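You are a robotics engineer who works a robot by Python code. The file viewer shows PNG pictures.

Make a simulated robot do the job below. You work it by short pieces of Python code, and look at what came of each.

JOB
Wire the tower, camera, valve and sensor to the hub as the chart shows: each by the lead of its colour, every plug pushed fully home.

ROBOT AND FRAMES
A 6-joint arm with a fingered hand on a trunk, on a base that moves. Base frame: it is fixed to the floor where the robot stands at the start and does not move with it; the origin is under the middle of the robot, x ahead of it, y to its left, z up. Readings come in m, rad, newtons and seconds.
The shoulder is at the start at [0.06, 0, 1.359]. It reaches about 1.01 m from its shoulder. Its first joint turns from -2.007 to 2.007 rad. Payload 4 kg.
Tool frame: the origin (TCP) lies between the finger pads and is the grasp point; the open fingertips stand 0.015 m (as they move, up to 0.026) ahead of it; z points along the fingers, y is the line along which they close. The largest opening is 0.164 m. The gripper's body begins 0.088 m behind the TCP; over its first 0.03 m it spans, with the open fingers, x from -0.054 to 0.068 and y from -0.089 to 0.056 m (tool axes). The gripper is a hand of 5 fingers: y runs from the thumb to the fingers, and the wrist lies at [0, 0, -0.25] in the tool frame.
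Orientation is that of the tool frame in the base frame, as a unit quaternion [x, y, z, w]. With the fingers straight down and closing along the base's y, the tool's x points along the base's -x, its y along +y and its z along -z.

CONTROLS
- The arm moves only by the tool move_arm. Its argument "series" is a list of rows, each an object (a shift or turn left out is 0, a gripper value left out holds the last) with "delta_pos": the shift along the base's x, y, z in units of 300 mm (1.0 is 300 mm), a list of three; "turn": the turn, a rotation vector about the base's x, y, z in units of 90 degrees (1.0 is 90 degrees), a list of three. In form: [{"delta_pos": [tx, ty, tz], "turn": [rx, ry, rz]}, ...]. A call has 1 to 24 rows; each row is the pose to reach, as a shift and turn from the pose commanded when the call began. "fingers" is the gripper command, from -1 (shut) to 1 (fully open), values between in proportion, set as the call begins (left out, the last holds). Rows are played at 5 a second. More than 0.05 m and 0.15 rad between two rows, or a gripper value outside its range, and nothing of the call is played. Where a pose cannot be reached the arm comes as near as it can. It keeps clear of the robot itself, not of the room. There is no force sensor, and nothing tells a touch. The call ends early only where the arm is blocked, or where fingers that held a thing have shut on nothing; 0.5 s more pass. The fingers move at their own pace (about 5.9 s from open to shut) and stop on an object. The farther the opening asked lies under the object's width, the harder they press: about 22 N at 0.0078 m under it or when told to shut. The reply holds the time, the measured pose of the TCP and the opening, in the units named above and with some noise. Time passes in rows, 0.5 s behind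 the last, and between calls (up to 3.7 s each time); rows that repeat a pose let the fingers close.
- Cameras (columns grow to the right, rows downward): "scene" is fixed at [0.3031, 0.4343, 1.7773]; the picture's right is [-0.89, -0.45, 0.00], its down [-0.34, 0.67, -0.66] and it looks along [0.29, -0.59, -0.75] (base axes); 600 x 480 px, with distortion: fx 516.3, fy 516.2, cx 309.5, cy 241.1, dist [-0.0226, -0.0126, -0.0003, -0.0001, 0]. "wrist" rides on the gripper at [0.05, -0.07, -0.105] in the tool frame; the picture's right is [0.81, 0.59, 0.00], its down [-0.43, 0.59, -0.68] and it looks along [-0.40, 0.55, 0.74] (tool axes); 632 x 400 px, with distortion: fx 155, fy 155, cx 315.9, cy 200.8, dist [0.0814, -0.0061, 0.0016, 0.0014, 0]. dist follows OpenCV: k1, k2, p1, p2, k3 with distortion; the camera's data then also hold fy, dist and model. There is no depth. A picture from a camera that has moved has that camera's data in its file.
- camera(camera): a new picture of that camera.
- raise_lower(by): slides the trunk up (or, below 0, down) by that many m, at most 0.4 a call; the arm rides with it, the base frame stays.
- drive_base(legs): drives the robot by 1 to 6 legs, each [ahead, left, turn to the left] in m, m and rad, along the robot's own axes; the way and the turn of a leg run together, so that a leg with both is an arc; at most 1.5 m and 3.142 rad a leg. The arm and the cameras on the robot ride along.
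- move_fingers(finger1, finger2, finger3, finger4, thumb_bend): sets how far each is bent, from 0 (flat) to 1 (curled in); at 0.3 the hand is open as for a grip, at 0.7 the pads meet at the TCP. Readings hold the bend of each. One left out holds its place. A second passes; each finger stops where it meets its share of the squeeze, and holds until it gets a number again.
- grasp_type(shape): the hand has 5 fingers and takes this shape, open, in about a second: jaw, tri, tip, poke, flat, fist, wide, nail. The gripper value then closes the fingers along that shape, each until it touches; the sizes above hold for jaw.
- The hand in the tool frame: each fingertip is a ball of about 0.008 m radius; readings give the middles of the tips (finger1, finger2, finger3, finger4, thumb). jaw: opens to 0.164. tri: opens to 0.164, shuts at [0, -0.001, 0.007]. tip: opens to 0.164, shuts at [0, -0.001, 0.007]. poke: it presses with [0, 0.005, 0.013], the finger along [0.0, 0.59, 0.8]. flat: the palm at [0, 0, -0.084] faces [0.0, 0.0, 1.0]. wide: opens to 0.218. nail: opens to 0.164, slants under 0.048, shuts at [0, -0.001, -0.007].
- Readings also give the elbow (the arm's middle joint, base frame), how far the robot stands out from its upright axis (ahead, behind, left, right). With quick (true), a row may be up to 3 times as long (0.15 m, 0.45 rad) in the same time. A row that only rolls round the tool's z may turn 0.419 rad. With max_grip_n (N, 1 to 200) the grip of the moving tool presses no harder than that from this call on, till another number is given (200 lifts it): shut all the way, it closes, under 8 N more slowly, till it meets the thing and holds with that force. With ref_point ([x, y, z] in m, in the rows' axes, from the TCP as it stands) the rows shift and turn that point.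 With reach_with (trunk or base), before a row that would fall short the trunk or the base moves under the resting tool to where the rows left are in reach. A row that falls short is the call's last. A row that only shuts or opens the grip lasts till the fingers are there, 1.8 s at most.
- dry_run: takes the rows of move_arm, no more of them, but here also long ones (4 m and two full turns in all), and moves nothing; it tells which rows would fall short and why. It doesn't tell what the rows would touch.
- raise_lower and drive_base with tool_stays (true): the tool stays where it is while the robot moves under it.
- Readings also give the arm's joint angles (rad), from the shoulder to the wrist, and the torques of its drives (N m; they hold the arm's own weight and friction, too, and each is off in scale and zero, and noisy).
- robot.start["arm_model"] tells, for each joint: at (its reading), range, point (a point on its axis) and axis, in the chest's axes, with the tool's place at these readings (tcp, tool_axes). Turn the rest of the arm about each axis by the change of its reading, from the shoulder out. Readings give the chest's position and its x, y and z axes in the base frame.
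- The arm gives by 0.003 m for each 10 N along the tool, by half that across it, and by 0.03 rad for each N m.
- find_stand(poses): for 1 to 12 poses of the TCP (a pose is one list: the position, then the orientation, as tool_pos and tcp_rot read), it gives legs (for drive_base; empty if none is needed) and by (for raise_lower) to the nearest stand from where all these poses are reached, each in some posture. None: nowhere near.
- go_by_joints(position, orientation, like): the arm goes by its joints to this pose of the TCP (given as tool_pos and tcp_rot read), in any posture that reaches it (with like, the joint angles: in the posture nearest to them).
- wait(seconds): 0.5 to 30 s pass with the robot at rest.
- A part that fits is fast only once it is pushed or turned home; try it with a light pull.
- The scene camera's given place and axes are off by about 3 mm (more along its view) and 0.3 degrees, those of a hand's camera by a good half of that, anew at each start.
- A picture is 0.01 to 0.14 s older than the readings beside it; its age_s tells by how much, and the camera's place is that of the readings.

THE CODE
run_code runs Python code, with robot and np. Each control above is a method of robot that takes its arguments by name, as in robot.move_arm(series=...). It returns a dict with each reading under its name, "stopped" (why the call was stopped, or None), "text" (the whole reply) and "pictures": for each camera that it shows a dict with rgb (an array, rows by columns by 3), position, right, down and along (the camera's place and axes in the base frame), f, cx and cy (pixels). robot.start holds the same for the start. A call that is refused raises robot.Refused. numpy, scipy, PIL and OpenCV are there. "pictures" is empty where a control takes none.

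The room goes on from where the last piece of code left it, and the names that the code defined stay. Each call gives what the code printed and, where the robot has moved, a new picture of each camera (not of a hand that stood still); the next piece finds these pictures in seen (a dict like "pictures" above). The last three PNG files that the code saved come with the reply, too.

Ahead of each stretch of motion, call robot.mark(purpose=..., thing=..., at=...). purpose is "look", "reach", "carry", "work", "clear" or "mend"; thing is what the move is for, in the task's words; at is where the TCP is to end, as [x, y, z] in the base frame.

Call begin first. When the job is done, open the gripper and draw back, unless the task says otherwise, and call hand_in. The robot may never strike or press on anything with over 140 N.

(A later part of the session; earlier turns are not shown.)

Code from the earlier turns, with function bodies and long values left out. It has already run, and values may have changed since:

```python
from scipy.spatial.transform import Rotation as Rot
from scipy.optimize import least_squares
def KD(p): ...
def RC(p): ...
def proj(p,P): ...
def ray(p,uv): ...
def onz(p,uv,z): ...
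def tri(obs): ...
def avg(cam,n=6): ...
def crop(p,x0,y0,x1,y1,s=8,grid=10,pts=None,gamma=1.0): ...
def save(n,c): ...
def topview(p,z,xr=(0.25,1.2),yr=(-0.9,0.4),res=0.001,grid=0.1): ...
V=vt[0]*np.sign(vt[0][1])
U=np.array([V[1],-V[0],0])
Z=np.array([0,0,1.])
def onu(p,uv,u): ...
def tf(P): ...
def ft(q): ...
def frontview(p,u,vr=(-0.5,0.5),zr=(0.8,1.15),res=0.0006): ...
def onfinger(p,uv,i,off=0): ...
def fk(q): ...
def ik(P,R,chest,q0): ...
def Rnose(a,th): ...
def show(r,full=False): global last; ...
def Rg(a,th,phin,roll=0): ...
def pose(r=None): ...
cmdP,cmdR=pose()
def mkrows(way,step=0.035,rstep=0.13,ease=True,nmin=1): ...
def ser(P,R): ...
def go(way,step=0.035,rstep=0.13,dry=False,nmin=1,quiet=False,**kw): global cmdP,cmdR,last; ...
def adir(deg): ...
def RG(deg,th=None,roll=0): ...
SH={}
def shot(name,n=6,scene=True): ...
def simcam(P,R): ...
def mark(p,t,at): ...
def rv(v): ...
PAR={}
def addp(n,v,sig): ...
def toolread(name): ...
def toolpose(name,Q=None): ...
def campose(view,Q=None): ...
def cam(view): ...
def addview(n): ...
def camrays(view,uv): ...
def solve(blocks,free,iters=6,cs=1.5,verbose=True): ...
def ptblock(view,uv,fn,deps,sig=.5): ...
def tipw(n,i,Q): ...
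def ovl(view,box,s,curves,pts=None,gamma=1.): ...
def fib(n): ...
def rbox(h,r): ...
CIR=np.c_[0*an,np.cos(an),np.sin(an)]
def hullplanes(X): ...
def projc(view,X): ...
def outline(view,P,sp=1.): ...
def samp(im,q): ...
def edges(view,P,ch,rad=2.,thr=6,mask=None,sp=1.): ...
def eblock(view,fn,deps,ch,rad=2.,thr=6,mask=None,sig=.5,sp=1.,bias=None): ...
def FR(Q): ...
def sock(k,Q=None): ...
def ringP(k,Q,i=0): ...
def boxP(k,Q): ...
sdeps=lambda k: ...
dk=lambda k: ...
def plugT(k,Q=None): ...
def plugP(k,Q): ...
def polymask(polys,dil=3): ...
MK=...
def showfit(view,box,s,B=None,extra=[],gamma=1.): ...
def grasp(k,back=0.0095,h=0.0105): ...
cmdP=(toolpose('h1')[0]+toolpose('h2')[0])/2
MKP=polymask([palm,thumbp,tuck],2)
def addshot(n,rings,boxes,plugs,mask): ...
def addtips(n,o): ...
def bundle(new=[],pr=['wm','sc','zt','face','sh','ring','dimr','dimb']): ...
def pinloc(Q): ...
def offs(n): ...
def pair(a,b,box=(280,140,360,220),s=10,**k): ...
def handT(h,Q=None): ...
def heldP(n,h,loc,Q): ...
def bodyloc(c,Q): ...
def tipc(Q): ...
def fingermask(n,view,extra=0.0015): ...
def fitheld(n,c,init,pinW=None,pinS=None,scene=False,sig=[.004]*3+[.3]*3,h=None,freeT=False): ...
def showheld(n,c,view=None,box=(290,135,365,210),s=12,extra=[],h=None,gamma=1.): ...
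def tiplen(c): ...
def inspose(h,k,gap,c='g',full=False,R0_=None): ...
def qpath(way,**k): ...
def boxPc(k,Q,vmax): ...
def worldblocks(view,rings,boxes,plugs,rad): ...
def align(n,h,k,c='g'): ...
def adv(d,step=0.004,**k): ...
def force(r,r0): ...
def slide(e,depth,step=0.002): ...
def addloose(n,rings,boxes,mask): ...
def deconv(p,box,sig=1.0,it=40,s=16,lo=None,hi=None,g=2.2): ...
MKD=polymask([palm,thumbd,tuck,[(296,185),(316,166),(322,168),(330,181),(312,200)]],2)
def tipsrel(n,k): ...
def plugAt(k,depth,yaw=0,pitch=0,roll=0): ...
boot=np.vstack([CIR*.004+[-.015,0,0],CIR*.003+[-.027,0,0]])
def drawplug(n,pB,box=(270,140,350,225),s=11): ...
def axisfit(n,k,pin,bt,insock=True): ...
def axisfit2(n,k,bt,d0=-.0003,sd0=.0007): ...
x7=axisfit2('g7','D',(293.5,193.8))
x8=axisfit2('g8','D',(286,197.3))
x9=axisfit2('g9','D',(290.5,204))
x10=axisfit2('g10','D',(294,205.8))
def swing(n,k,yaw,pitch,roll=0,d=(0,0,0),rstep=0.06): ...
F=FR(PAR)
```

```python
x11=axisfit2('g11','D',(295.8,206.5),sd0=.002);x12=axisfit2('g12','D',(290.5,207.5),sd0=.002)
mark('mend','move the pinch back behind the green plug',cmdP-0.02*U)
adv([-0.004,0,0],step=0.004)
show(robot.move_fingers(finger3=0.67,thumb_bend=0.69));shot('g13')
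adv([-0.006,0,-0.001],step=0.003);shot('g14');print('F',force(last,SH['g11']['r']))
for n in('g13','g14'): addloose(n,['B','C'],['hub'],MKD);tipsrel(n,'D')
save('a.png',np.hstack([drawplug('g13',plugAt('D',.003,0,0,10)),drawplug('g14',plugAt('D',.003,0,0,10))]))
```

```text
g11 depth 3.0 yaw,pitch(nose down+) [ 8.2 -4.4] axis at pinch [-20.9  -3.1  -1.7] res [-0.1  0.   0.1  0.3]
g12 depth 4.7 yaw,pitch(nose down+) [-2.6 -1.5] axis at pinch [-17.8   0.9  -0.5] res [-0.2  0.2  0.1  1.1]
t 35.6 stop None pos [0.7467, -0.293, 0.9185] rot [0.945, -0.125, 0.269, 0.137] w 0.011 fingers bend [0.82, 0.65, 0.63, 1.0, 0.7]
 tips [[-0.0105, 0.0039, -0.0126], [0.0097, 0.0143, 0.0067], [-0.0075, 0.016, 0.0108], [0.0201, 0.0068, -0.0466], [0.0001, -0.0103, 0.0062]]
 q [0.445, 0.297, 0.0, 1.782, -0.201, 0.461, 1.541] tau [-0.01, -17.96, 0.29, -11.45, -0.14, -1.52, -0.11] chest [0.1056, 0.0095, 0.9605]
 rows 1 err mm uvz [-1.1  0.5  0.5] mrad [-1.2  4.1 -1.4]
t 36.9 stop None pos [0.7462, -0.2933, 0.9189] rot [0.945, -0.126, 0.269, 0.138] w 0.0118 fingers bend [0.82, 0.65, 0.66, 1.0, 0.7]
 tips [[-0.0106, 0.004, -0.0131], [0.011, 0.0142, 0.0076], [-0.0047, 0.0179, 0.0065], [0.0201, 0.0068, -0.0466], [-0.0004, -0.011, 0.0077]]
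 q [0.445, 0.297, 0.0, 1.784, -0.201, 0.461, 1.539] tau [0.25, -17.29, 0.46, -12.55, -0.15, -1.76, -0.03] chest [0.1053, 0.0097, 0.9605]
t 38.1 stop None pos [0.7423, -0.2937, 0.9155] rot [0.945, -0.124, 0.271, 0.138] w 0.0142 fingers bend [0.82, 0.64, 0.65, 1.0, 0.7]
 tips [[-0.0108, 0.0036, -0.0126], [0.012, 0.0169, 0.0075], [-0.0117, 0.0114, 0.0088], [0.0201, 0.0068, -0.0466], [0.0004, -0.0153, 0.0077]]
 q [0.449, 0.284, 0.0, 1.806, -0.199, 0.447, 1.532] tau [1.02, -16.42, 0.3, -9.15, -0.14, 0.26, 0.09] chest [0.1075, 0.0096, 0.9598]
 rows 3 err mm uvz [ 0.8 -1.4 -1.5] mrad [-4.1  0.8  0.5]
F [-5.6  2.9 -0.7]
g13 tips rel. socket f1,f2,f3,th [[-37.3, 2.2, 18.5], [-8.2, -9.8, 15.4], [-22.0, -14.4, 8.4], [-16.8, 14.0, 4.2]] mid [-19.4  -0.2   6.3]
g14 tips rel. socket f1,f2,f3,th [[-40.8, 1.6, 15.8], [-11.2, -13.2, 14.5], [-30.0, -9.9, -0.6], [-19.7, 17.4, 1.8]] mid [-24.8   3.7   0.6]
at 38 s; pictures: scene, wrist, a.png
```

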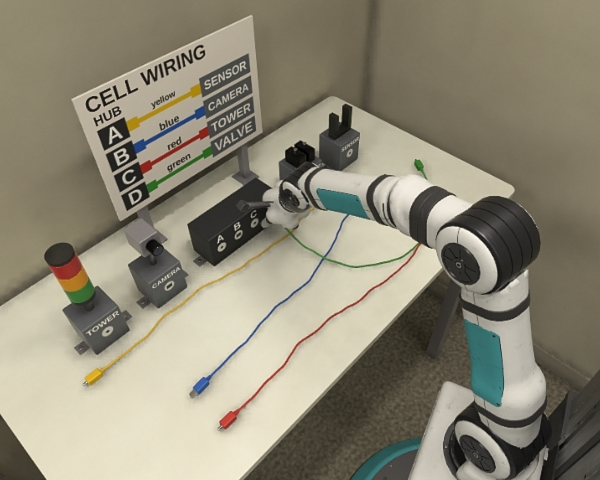

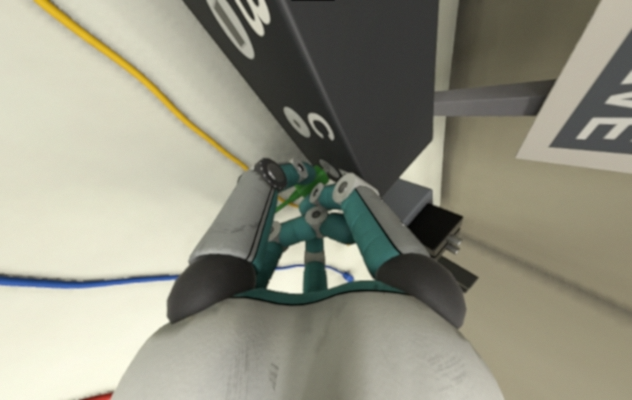

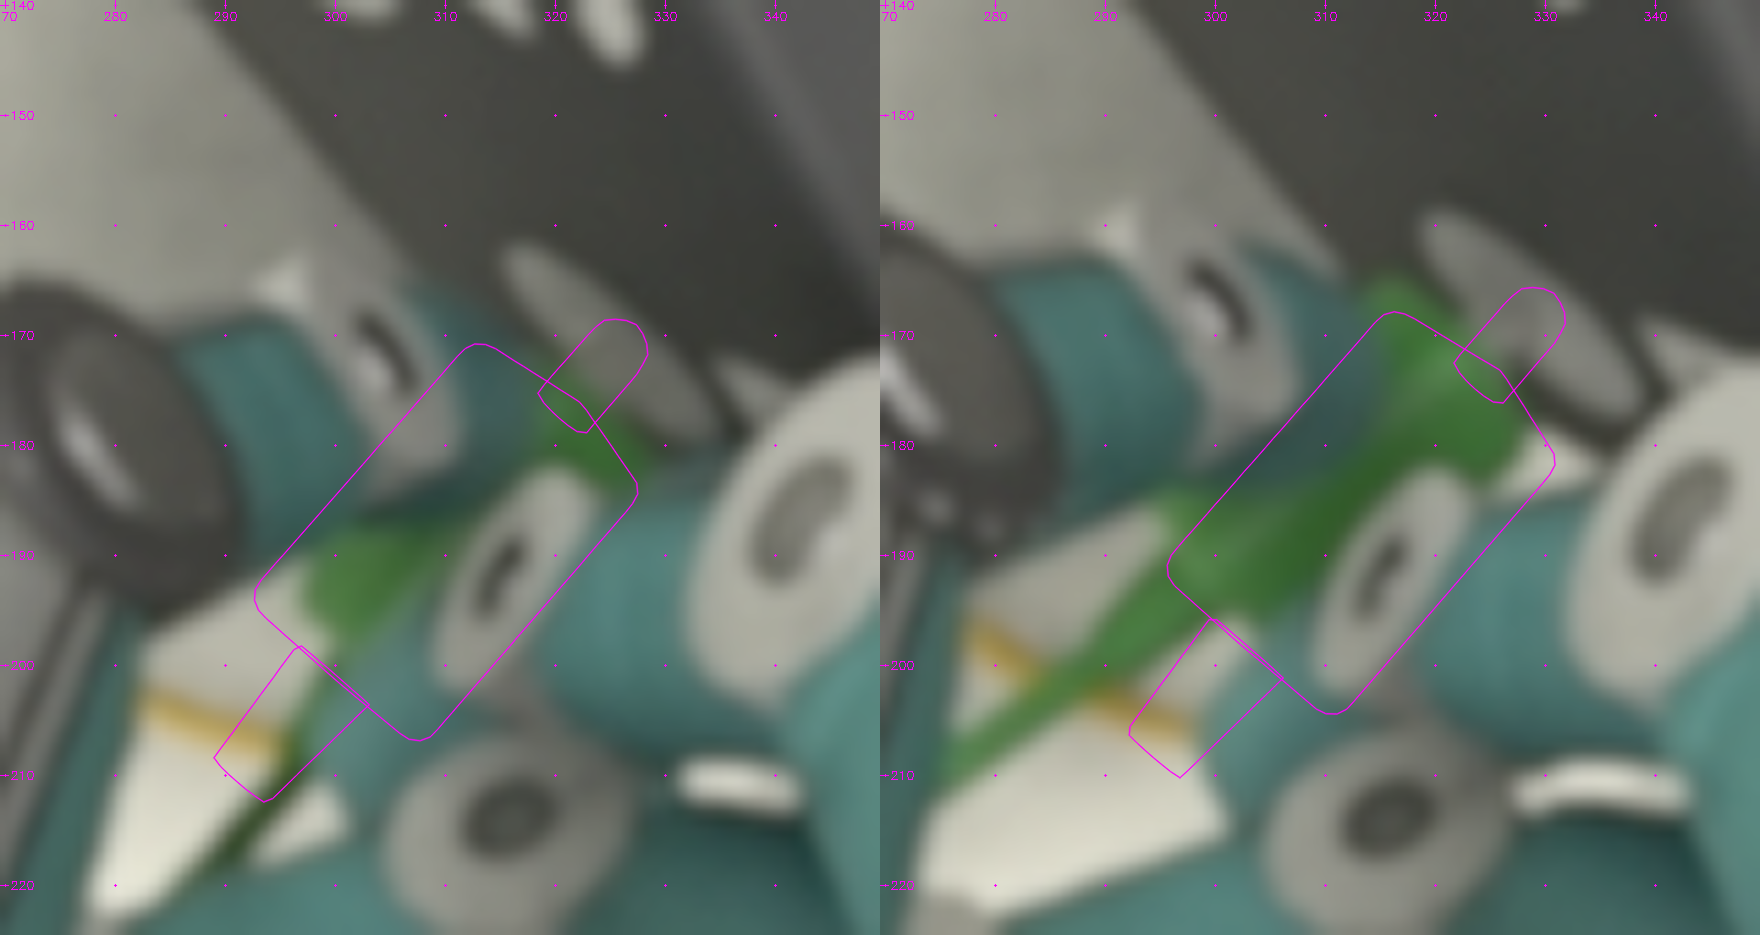

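```python
axisfit2('g13','D',(297.5,208),sd0=.004);x14=axisfit2('g14','D',(289,200),sd0=.002)
mark('mend','set the green plug down to grip it anew',cmdP-0.05*U-0.03*Z)
go([(cmdP-0.012*U,cmdR,0.006),(cmdP-0.05*U-0.016*Z,RG(0,np.radians(40)))],step=0.02);shot('g15')
save('a.png',np.hstack([crop(SH['g15'],270,140,350,225,11),deconv(SH['g15'],(270,140,350,225),s=11,it=15)]))
save('b.png',crop(SH['g15_s'],255,195,335,265,12))
```

```text
g13 depth 6.3 yaw,pitch(nose down+) [2.5 2.3] axis at pinch [-19.6  -1.    0.9] res [-0.1  0.1  0.   1. ]
g14 depth 2.7 yaw,pitch(nose down+) [-9.  -5.5] axis at pinch [-24.5   3.9  -2.4] res [-0.   0.   0.   0.1]
t 39.8 stop None pos [0.6937, -0.2787, 0.9003] rot [0.94, 0.017, 0.327, 0.1] w 0.0144 fingers bend [0.82, 0.65, 0.67, 1.0, 0.7]
 tips [[-0.0108, 0.0036, -0.0126], [0.0112, 0.0148, 0.0059], [-0.0066, 0.0117, 0.0072], [0.0201, 0.0068, -0.0466], [0.0003, -0.0147, 0.0071]]
 q [0.576, 0.169, 0.0, 2.04, 0.651, 0.319, 0.4] tau [1.16, -14.25, 0.13, -10.15, 0.14, -0.43, 0.21] chest [0.1071, 0.0091, 0.9608]
 rows 5 err mm uvz [-0.  -0.4 -0.7] mrad [-0.3  0.6  2.3]
at 40 s; pictures: scene, wrist, a.png, b.png
```

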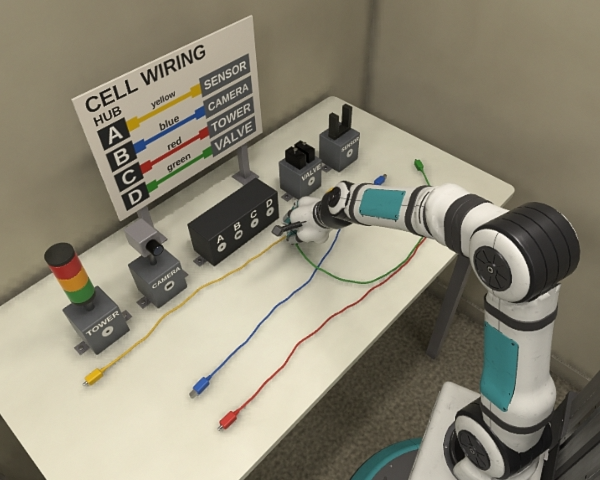

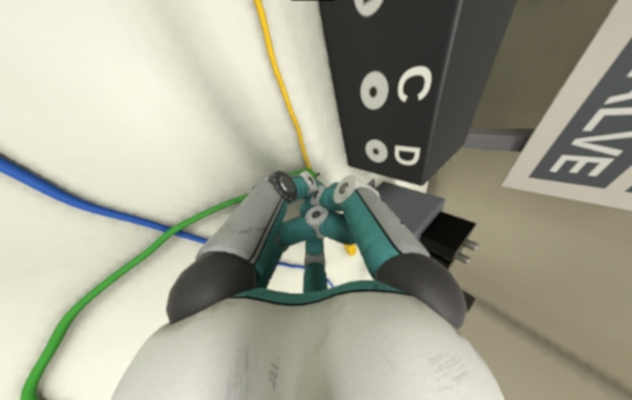

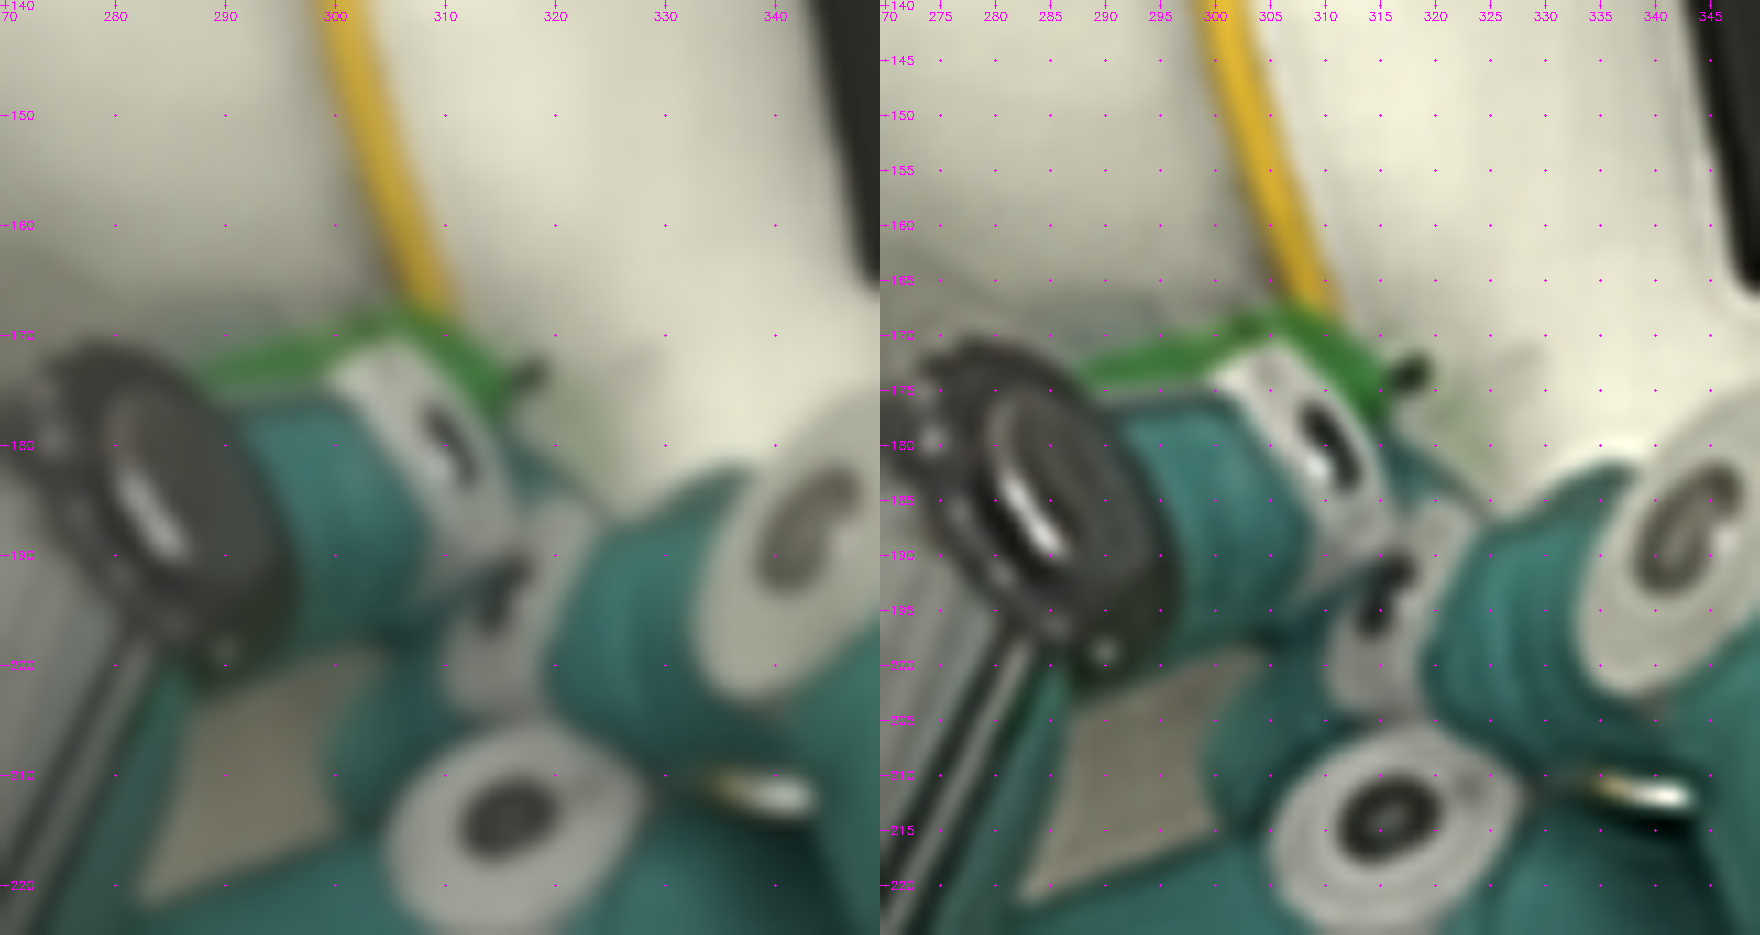

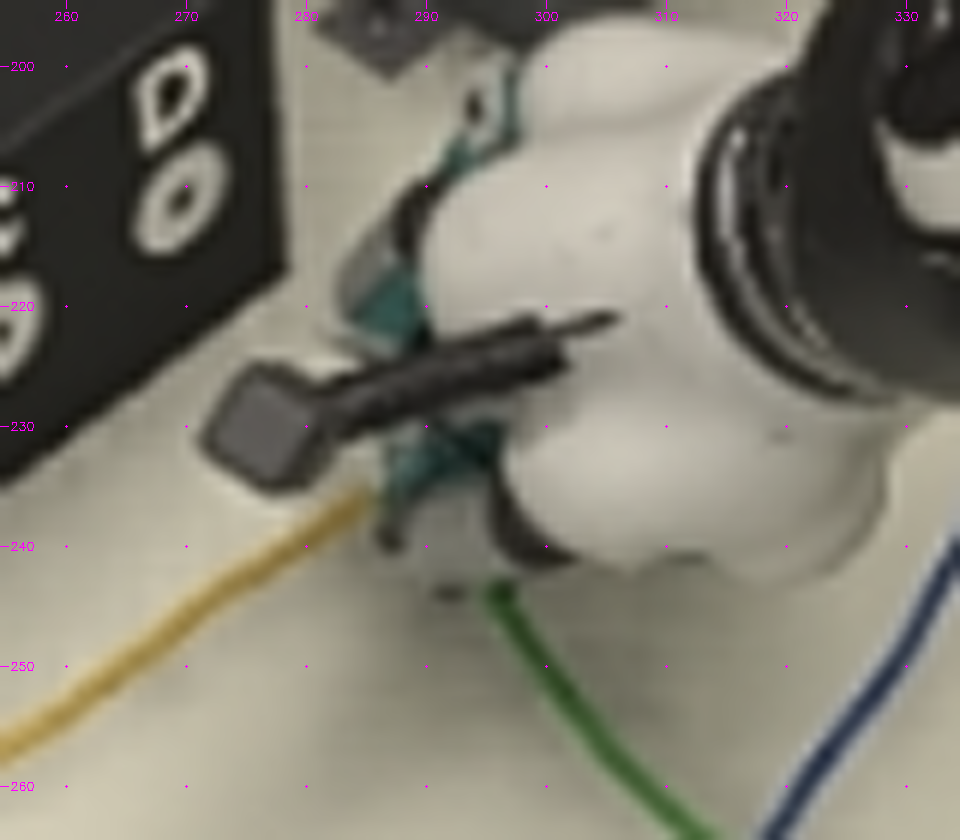

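```python
mark('mend','pick up the green plug again',cmdP-0.02*Z)
show(robot.move_fingers(finger2=0.638,finger3=0.61,thumb_bend=0.635))
go([(cmdP-0.022*U+0.012*V,RG(-20))],step=0.015);shot('g16')
save('a.png',np.hstack([crop(SH['g16'],270,130,360,225,10),deconv(SH['g16'],(270,130,360,225),s=10,it=15)]))
```

```text
t 41.5 stop None pos [0.6939, -0.2792, 0.9003] rot [0.94, 0.017, 0.327, 0.1] w 0.018 fingers bend [0.82, 0.63, 0.61, 1.0, 0.63]
 tips [[-0.0111, 0.0037, -0.0126], [0.0131, 0.0182, 0.0067], [-0.0154, 0.0209, 0.0072], [0.0201, 0.0068, -0.0466], [0.0003, -0.021, 0.006]]
 q [0.578, 0.169, 0.0, 2.037, 0.649, 0.321, 0.4] tau [0.28, -14.5, 0.28, -9.89, 0.19, -0.48, 0.05] chest [0.1071, 0.0091, 0.9608]
t 43.0 stop None pos [0.6771, -0.2596, 0.8998] rot [0.916, -0.144, 0.332, 0.171] w 0.0191 fingers bend [0.82, 0.63, 0.61, 1.0, 0.63]
 tips [[-0.0111, 0.0037, -0.0126], [0.0131, 0.0182, 0.0067], [-0.0154, 0.0209, 0.0072], [0.0201, 0.0068, -0.0466], [0.0001, -0.023, 0.0062]]
 q [0.424, 0.091, 0.0, 2.169, -0.846, 0.19, 2.239] tau [1.01, -12.32, 0.08, -9.58, -0.1, -0.39, -0.06] chest [0.107, 0.0093, 0.9608]
 rows 3 err mm uvz [ 0.8  1.3 -1.2] mrad [-1.8  4.   2. ]
at 43 s; pictures: scene, wrist, a.png
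```

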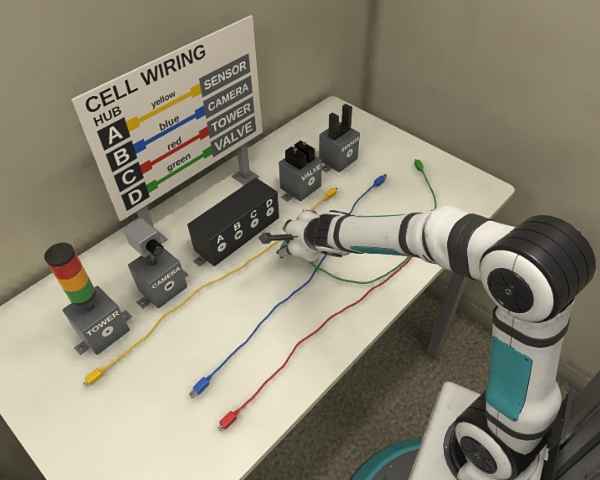

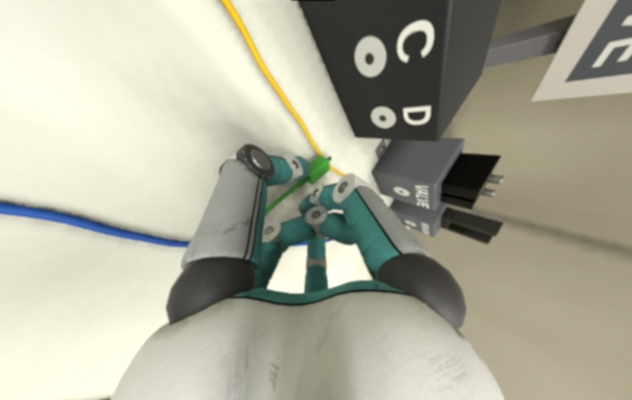

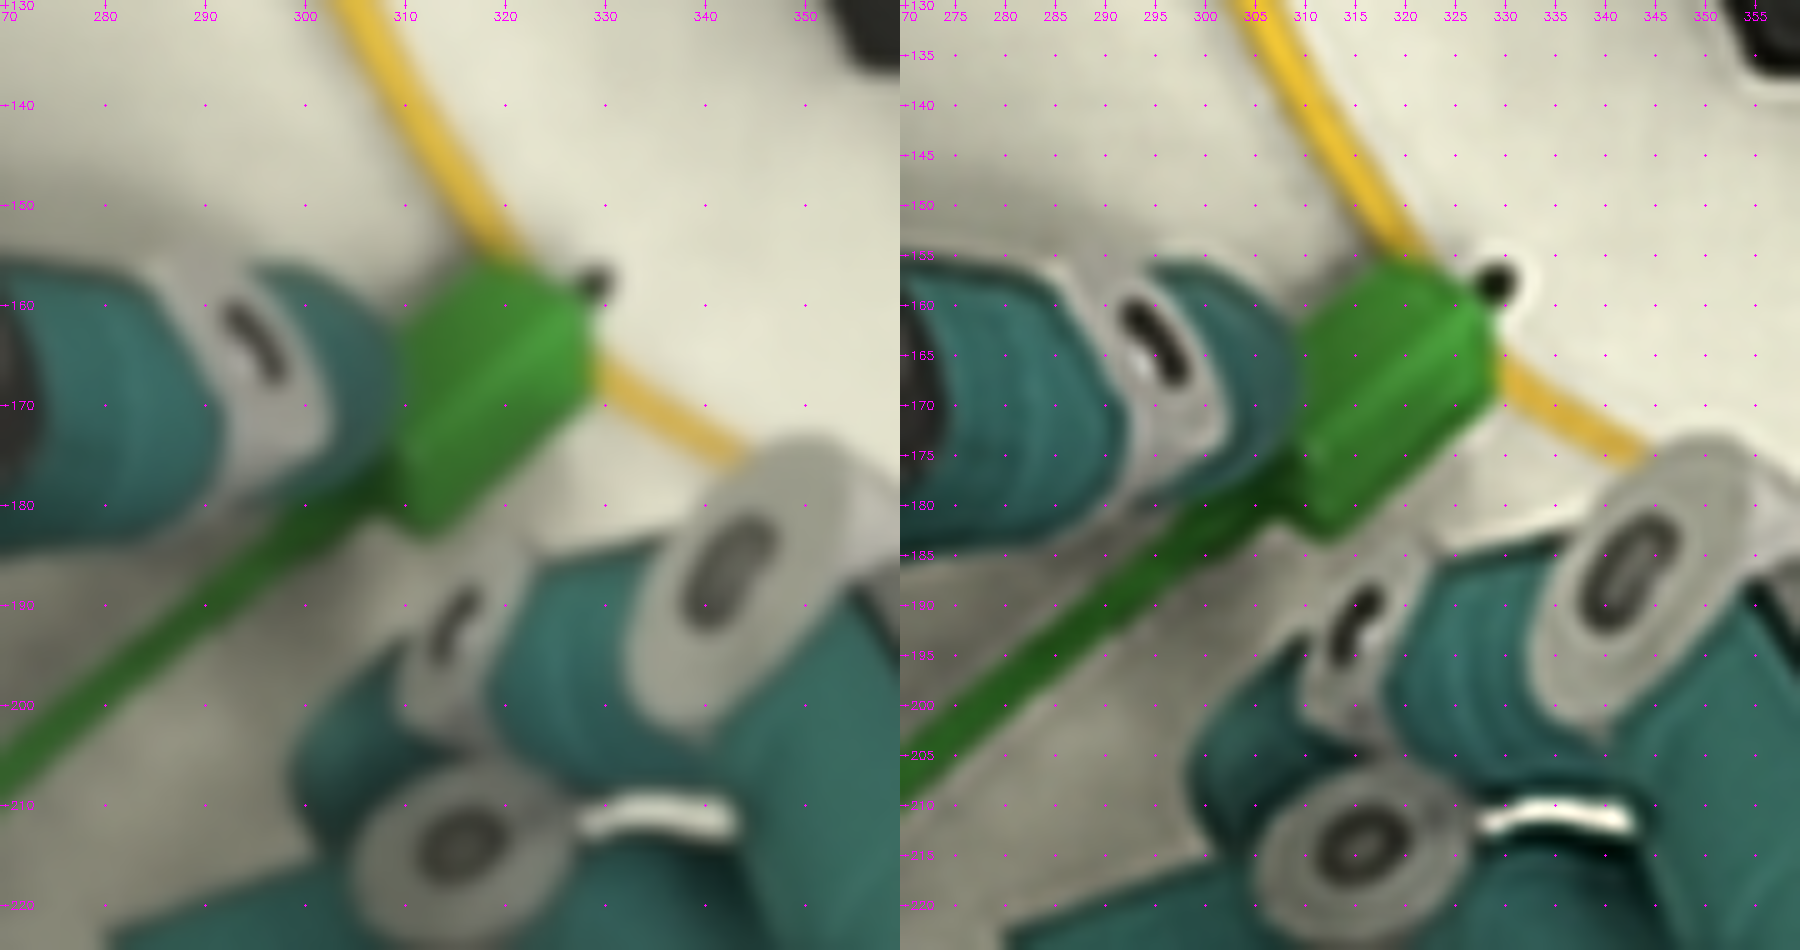

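```python
def lieT(k,Q=None):
    Q=Q or PAR;u,v,a,pt,ro=Q['L'+k];d=Q[dk(k)]
    B=np.stack([U,V,Z],1)@Rot.from_euler('ZYX',[a,pt,ro]).as_matrix()
    return ft([u,v,Q['zt'][0]+np.abs(B[2])@(d/2-.001)+.001]),B
def lieP(k,loc,Q): p,B=lieT(k,Q);return p+loc@B.T
LB={}
def fitlie(k,views,init,pts=[],sp=.01,sr=.01,rads=(3,2,1.3,1.3)):
    addp('L'+k,init,[.02,.02,.4,sp,sr]);c=k[0]
    B0=[ptblock(v,uv,lambda Q,x=x:lieP(k,np.array([x,0,0]),Q),['L'+k],sg) for v,uv,x,sg in pts]
    if B0: solve(B0,['L'+k],6,cs=100,verbose=False)
    for rad in rads:
        B=[eblock(v,lambda Q:lieP(k,bodyloc(c,Q),Q),['L'+k],c,rad,8,MK.get(v),sig=.6,bias='bp') for v in views];B=[b for b in B if b]
        sd=solve(B+B0,['L'+k],5,cs=1.,verbose=False)
    LB[k]=B;d=PAR['L'+k];print(k,(d[:2]*1e3).round(1),'yaw,pitch,roll',np.degrees(d[2:]).round(1),'sd',(sd['L'+k][:2]*1e3).round(2),np.degrees(sd['L'+k][2:]).round(1),[b[0](PAR).round(1).tolist() for b in B0])
def showlie(k,v,r=32,s=14):
    x,y=proj(cam(v),lieT(k)[0])[0].astype(int)
    return showfit(v,(x-r,y-r,x+r,y+r),s,[b for b in LB[k] if b[0].view==v],[lieP(k,q,PAR) for q in(bodyloc(k[0],PAR),pinloc(PAR) if k[0]!='b' else usbloc(PAR),boot)])
boot=np.vstack([CIR*.004+[-.015,0,0],CIR*.0027+[-.025,0,0]])
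addloose('g16',['C','D','valve'],['hub','valve'],MKP);print(PAR['Tg16']*1e3)
X=tf(onz(cam('g16'),(316,169),.869))
fitlie('gL',['g16'],[X[0],X[1],-.35,0,0],[('g16',(328.6,158.3),.02225,.4),('g16',(298,184.2),-.025,.7)],sp=.1,sr=.1)
save('a.png',showlie('gL','g16'))
print([tf(onz(cam('g16'),q,.8626)).round(4) for q in[(318,151),(332,168)]])
```

```text
[-0.4093673  -1.0756584   0.32889701 -2.02664274 -0.29516066 -3.20263571]
gL [747.  -75.5] yaw,pitch,roll [-20.7   2.5   7.7] sd [0.25 0.54] [1.5 1.8 3.4] [[0.1, -0.7], [1.8, -1.7]]
[array([ 0.7657, -0.0703,  0.8626]), array([ 0.7669, -0.103 ,  0.8626])]
at 43 s; pictures: a.png
```

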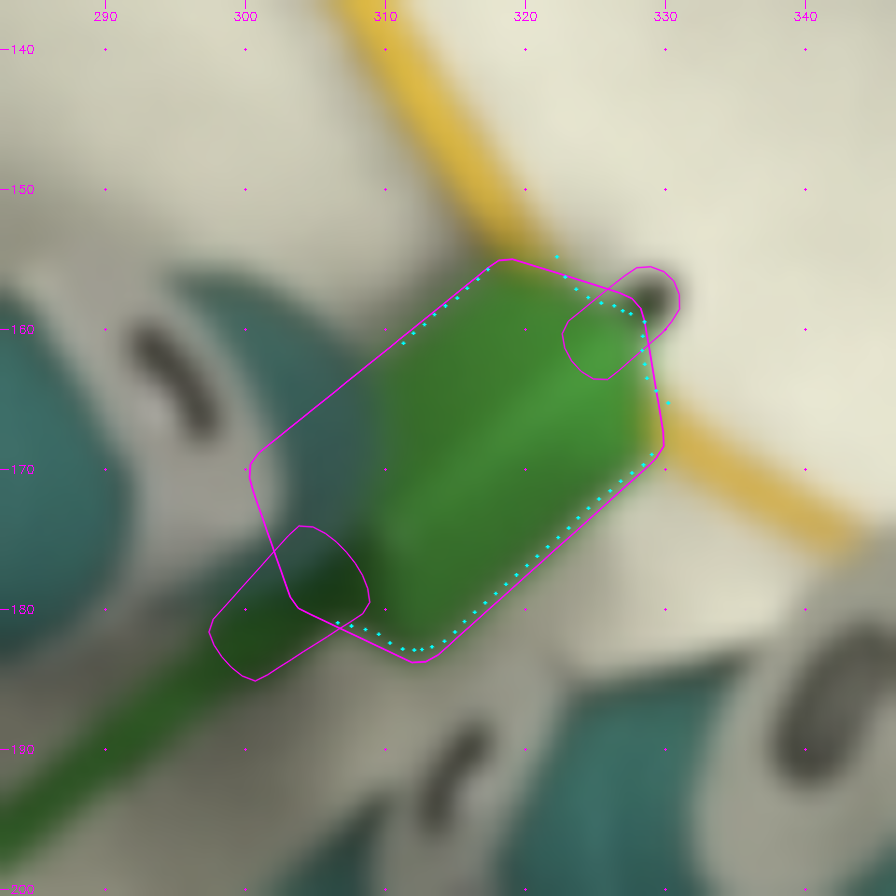

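```python
fitlie('gL',['g16'],[X[0],X[1],-.35,0,0],[('g16',(328.6,158.3),.02225,.4),('g16',(298,184.2),-.026,.7)])
TH=np.radians(40);PHN2=np.radians(22.5);PIN2=np.array([-0.0057,0.0019,0.007])
def grasp2(k,back=0.0095,h=0.0098,dyaw=0,th=None):
    p,B=lieT(k);a=np.degrees(PAR['L'+k][2]);R=Rg(adir(a+dyaw),TH if th is None else th,PHN2);c=p-back*adir(a);c[2]=PAR['zt'][0]+h
    return c-R@PIN2,R
G,R=grasp2('gL');o=offs('g16');print(o*1e3)
mark('mend','pick up the green plug again',G)
show(robot.move_fingers(finger3=0.622,thumb_bend=0.655))
go([(G-o-0.012*R[:,2],R),(G-o-0.0003*Z,R,0.006)],step=0.012);shot('g17')
addloose('g17',['C','D','valve'],['hub','valve'],MKD)
def tipslie(n,k):
    p,B=lieT(k);print('tips in plug f1,f2,f3,th',[((tipw(n,i,PAR)-p)@B*1e3).round(1).tolist() for i in(0,1,2,4)])
tipslie('g17','gL');save('a.png',showlie('gL','g17'))
```

```text
gL [747.7 -76.8] yaw,pitch,roll [-17.5   0.1   0.2] sd [0.21 0.23] [1.  0.6 0.6] [[0.8, -2.3], [1.3, -0.0]]
[ 0.6797322  -0.00600014 -0.83684246]
t 43.8 stop None pos [0.677, -0.2598, 0.8996] rot [0.916, -0.144, 0.332, 0.171] w 0.0162 fingers bend [0.82, 0.63, 0.62, 1.0, 0.65]
 tips [[-0.0111, 0.0037, -0.0126], [0.0131, 0.0182, 0.0067], [-0.0134, 0.0203, 0.0065], [0.0201, 0.0068, -0.0466], [0.0003, -0.019, 0.0064]]
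 q [0.424, 0.091, 0.0, 2.169, -0.843, 0.19, 2.236] tau [0.37, -13.08, 0.22, -9.51, -0.15, -0.46, 0.04] chest [0.107, 0.0093, 0.9608]
t 45.1 stop None pos [0.6912, -0.2723, 0.8798] rot [0.935, -0.089, 0.302, 0.161] w 0.0155 fingers bend [0.82, 0.63, 0.62, 1.0, 0.65]
 tips [[-0.0111, 0.0037, -0.0126], [0.0131, 0.0182, 0.0067], [-0.0134, 0.0203, 0.0065], [0.0201, 0.0068, -0.0466], [0.0001, -0.0179, 0.0064]]
 q [0.457, 0.176, 0.0, 2.091, -0.426, 0.195, 1.691] tau [1.06, -13.99, 0.22, -9.17, -0.23, -0.63, 0.1] chest [0.1071, 0.0092, 0.9608]
 rows 4 err mm uvz [ 1.4 -0.2  0.5] mrad [-1.6  0.2  2.2]
tips in plug f1,f2,f3,th [[-25.1, -3.8, 14.7], [8.7, -7.9, 18.0], [-9.5, -20.1, 2.9], [-11.3, 20.4, 1.4]]
at 45 s; pictures: scene, wrist, a.png
```

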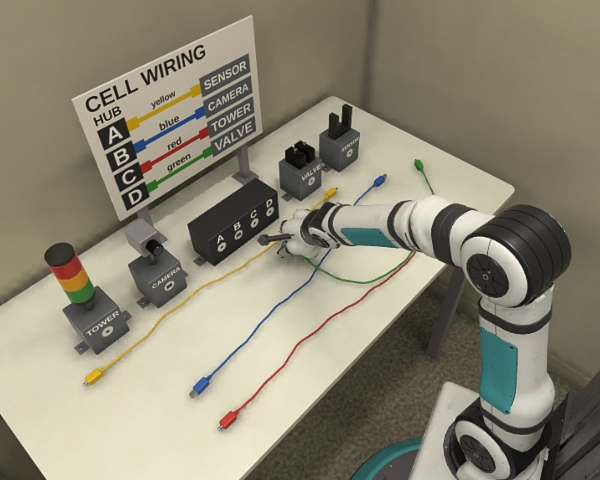

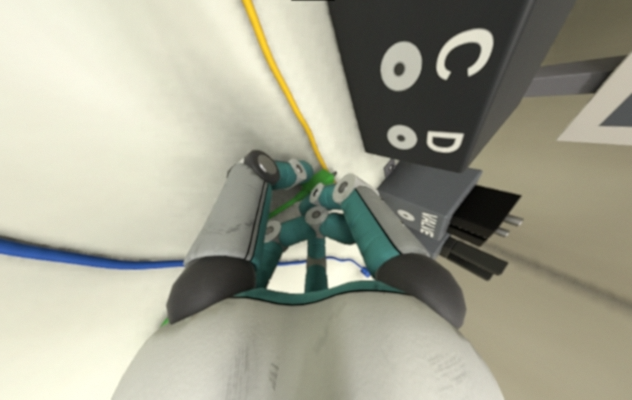

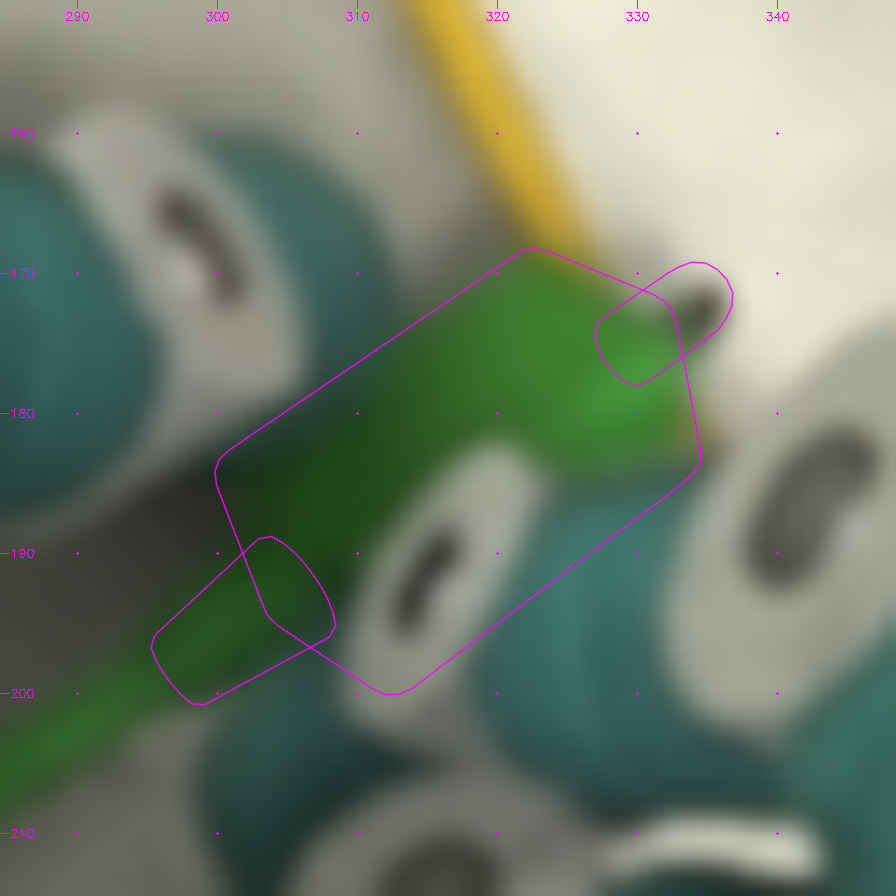

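```python
show(robot.move_fingers(finger3=0.72,thumb_bend=0.76));shot('g18')
show(robot.wait(seconds=0.8));shot('g19')
save('a.png',pair('g18','g19',(250,140,360,260),8,gamma=.7))
```

```text
t 46.2 stop None pos [0.6912, -0.2716, 0.8826] rot [0.935, -0.088, 0.303, 0.163] w 0.0045 fingers bend [0.83, 0.62, 0.59, 1.0, 0.78]
 tips [[-0.0113, 0.0058, -0.0127], [0.0129, 0.0203, 0.007], [-0.013, 0.0235, 0.0117], [0.0201, 0.0068, -0.0466], [0.0003, 0.0015, 0.0013]]
 q [0.456, 0.175, 0.0, 2.089, -0.436, 0.197, 1.7] tau [1.44, -12.1, 0.48, -7.18, -0.17, 0.23, 0.14] chest [0.1069, 0.0096, 0.9609]
t 48.7 stop None pos [0.6914, -0.2719, 0.8829] rot [0.935, -0.087, 0.304, 0.164] w 0.0043 fingers bend [0.83, 0.61, 0.59, 1.0, 0.8]
 tips [[-0.0108, 0.006, -0.0142], [0.0131, 0.0209, 0.0079], [-0.0146, 0.0227, 0.0118], [0.0201, 0.0068, -0.0466], [-0.0001, 0.0022, 0.0025]]
 q [0.456, 0.175, 0.0, 2.089, -0.438, 0.197, 1.702] tau [1.87, -11.48, 0.49, -6.78, -0.03, 0.34, 0.04] chest [0.1069, 0.0095, 0.9608]
at 49 s; pictures: scene, wrist, a.png
```

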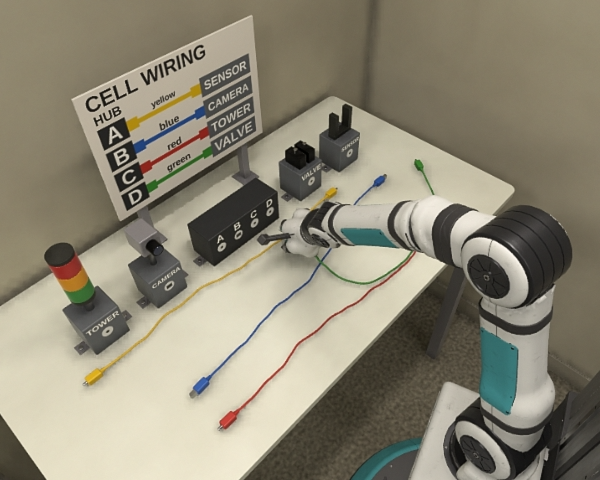

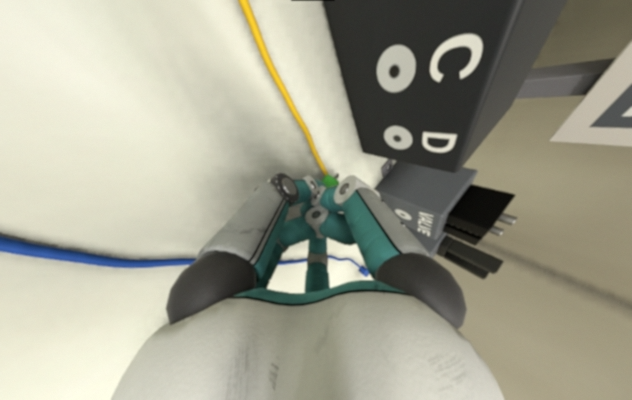

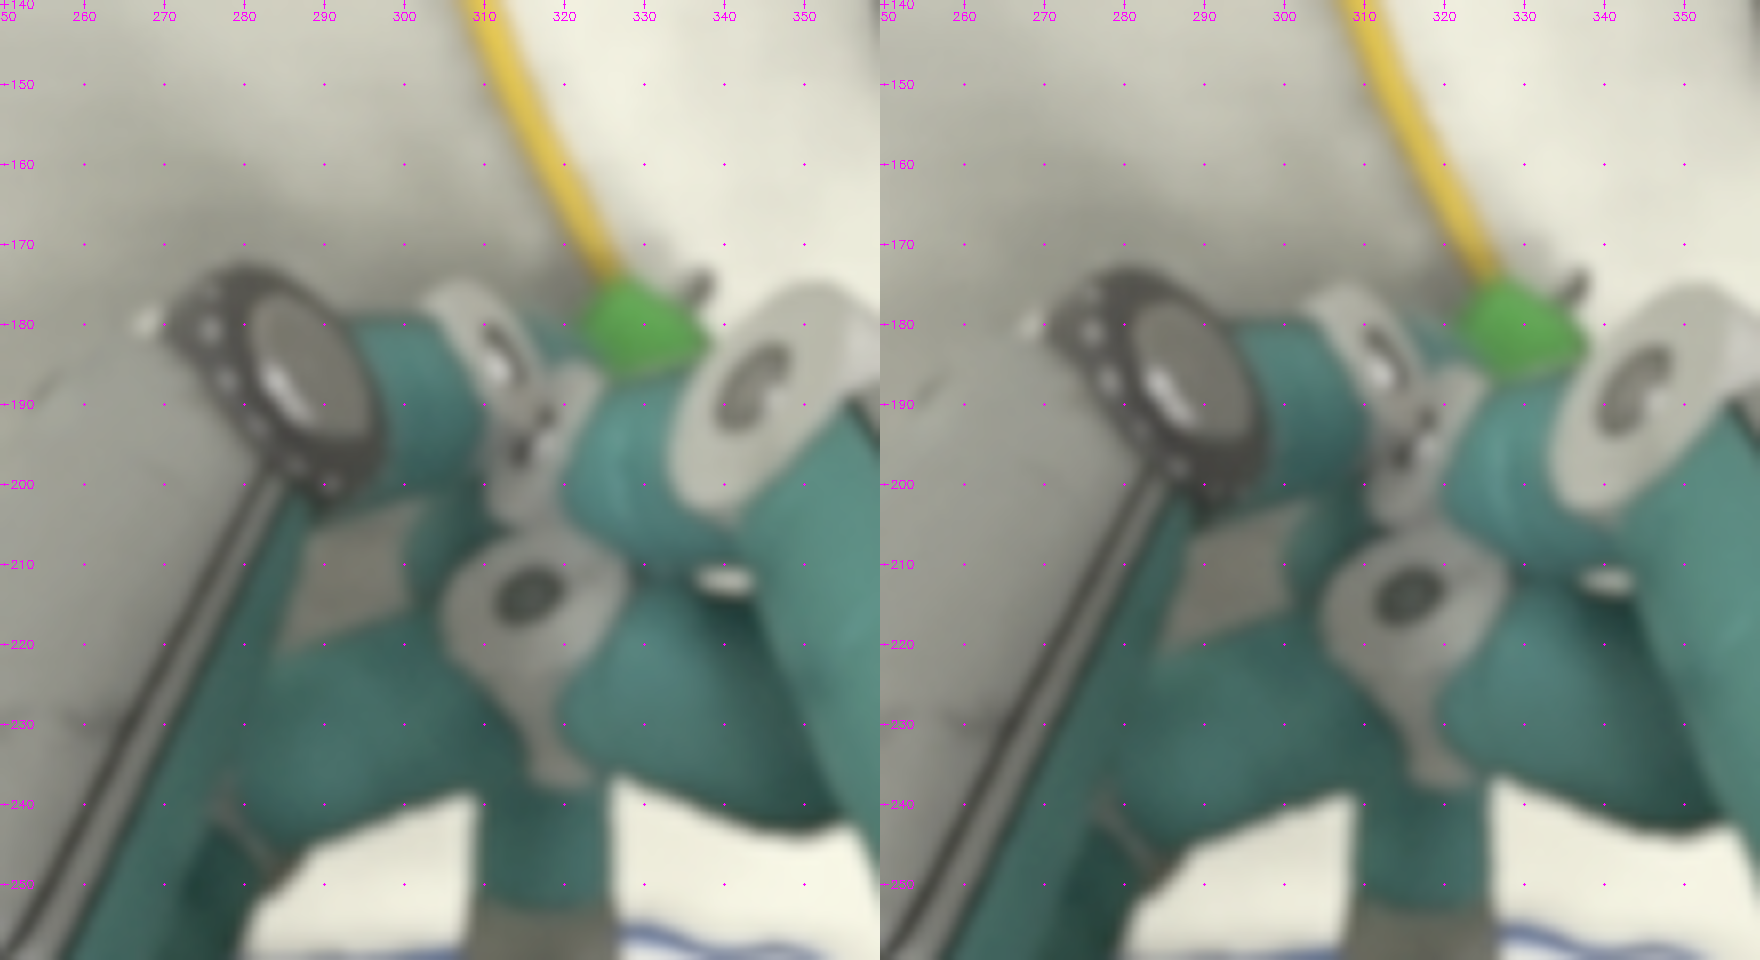

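```python
addloose('g19',['C','D','valve'],['hub','valve'],MKD)
fitheld('g19','g',[.002,-.012,-.002,.5,0,.15],(336.3,175.5),sig=[.004]*3+[.2]*3)
p=heldP('g19','Hg19',np.zeros(3),PAR);print(tf(p),p[2]-PAR['zt']);align('g19','Hg19','D')
save('a.png',np.hstack([deconv(SH['g19'],(290,145,365,220),s=12,it=15),showheld('g19','g',box=(290,145,365,220),gamma=.7)]))
```

```text
Hg19 mm [  2.2  -13.11   3.02] roll,pitch,yaw [28.8  3.2  3.7] sd [0.6 0.5 0.7] [5.1 2.  1.6]
 tips in plug (f1,f2,f3,th) [[-29.4, 10.7, 7.1], [4.9, 5.2, 15.9], [-10.4, -13.3, 1.4], [-10.6, 13.4, 0.2]] res [[0.1], [-0.0, -0.1]]
[ 0.74847963 -0.0860437   0.87309688] [0.01244788]
tip - socket (in, left, up) mm [-46.1  -10.95 -35.11] yaw,pitch,roll [-10.2   7.2  25.8] T [-0.   0.1 -1.1 -0.4 -0.6 -2.7]
at 49 s; pictures: a.png
```

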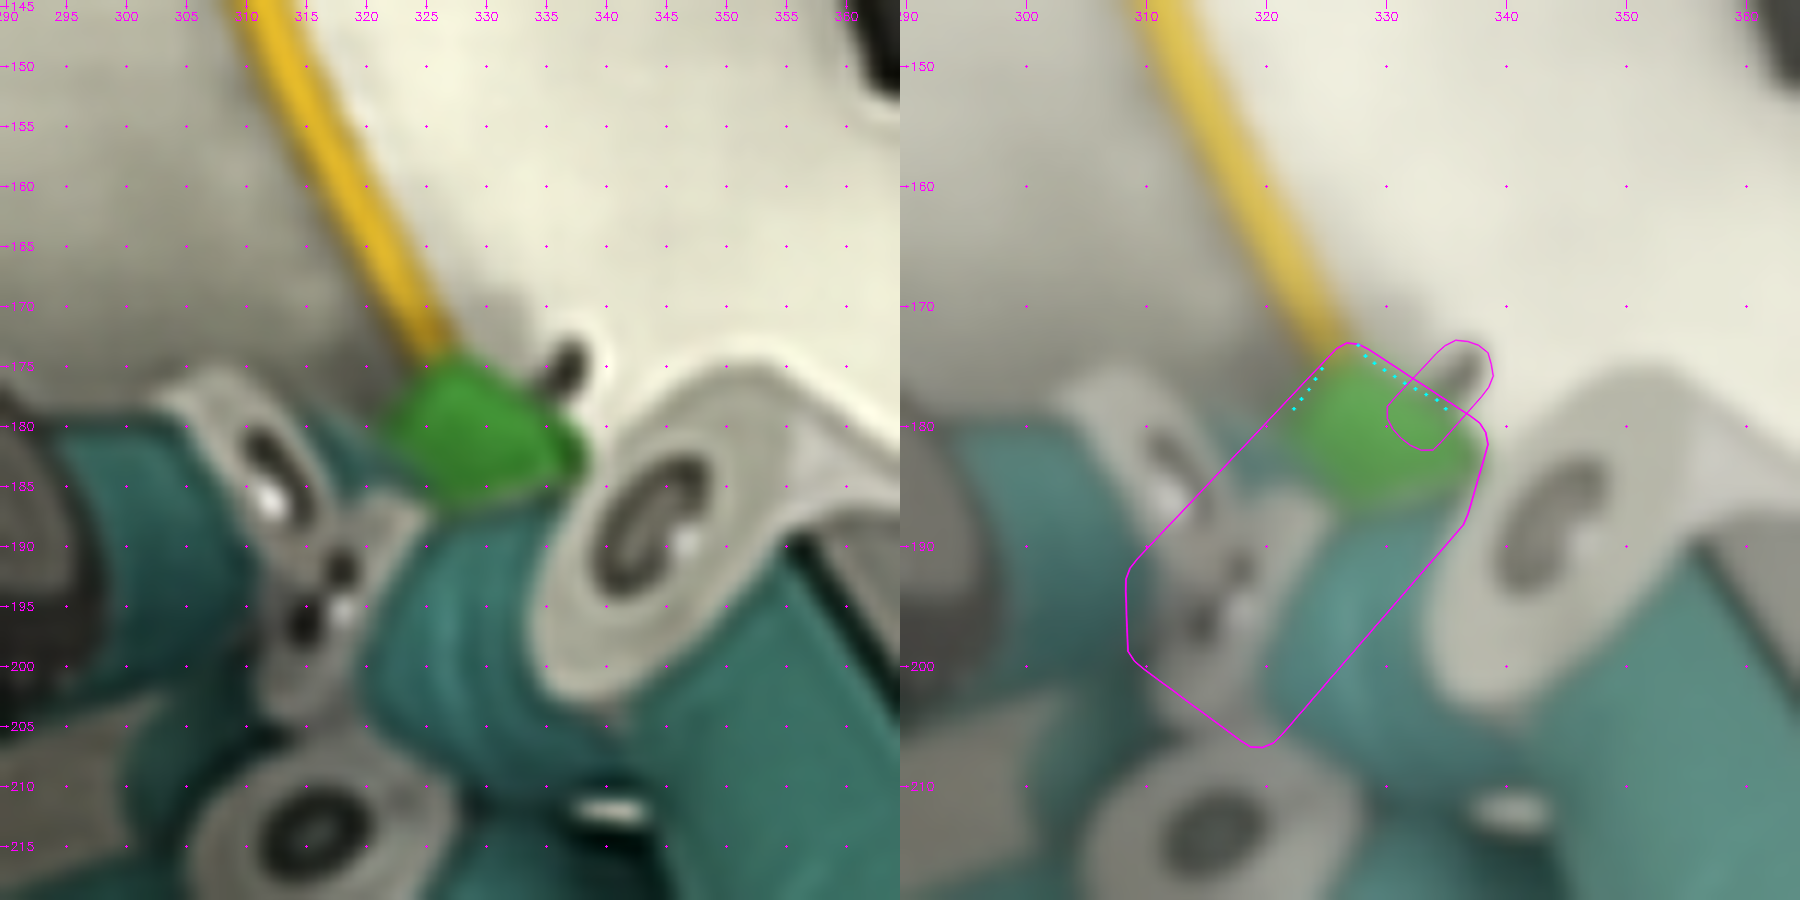

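```python
PHN2=np.radians(11);PIN2=np.array([-0.0026,-0.0090,0.007])
show(robot.move_fingers(finger3=0.62,thumb_bend=0.60));shot('g20')
addloose('g20',['C','D','valve'],['hub','valve'],MK['h1'])
save('a.png',np.hstack([deconv(SH['g20'],(280,145,365,230),s=10,it=15),crop(SH['g20'],280,145,365,230,10,gamma=.7)]))
```

```text
t 49.9 stop None pos [0.6906, -0.2724, 0.8844] rot [0.934, -0.09, 0.305, 0.162] w 0.0253 fingers bend [0.82, 0.63, 0.62, 1.0, 0.62]
 tips [[-0.0105, 0.0047, -0.0129], [0.0132, 0.0181, 0.0076], [-0.0189, 0.0166, 0.0041], [0.0201, 0.0068, -0.0466], [0.0005, -0.0286, 0.0086]]
 q [0.457, 0.171, 0.0, 2.089, -0.424, 0.195, 1.689] tau [-1.81, -8.6, 0.87, -4.3, -0.02, 0.36, -0.08] chest [0.1048, 0.01, 0.9608]
at 50 s; pictures: scene, wrist, a.png
```

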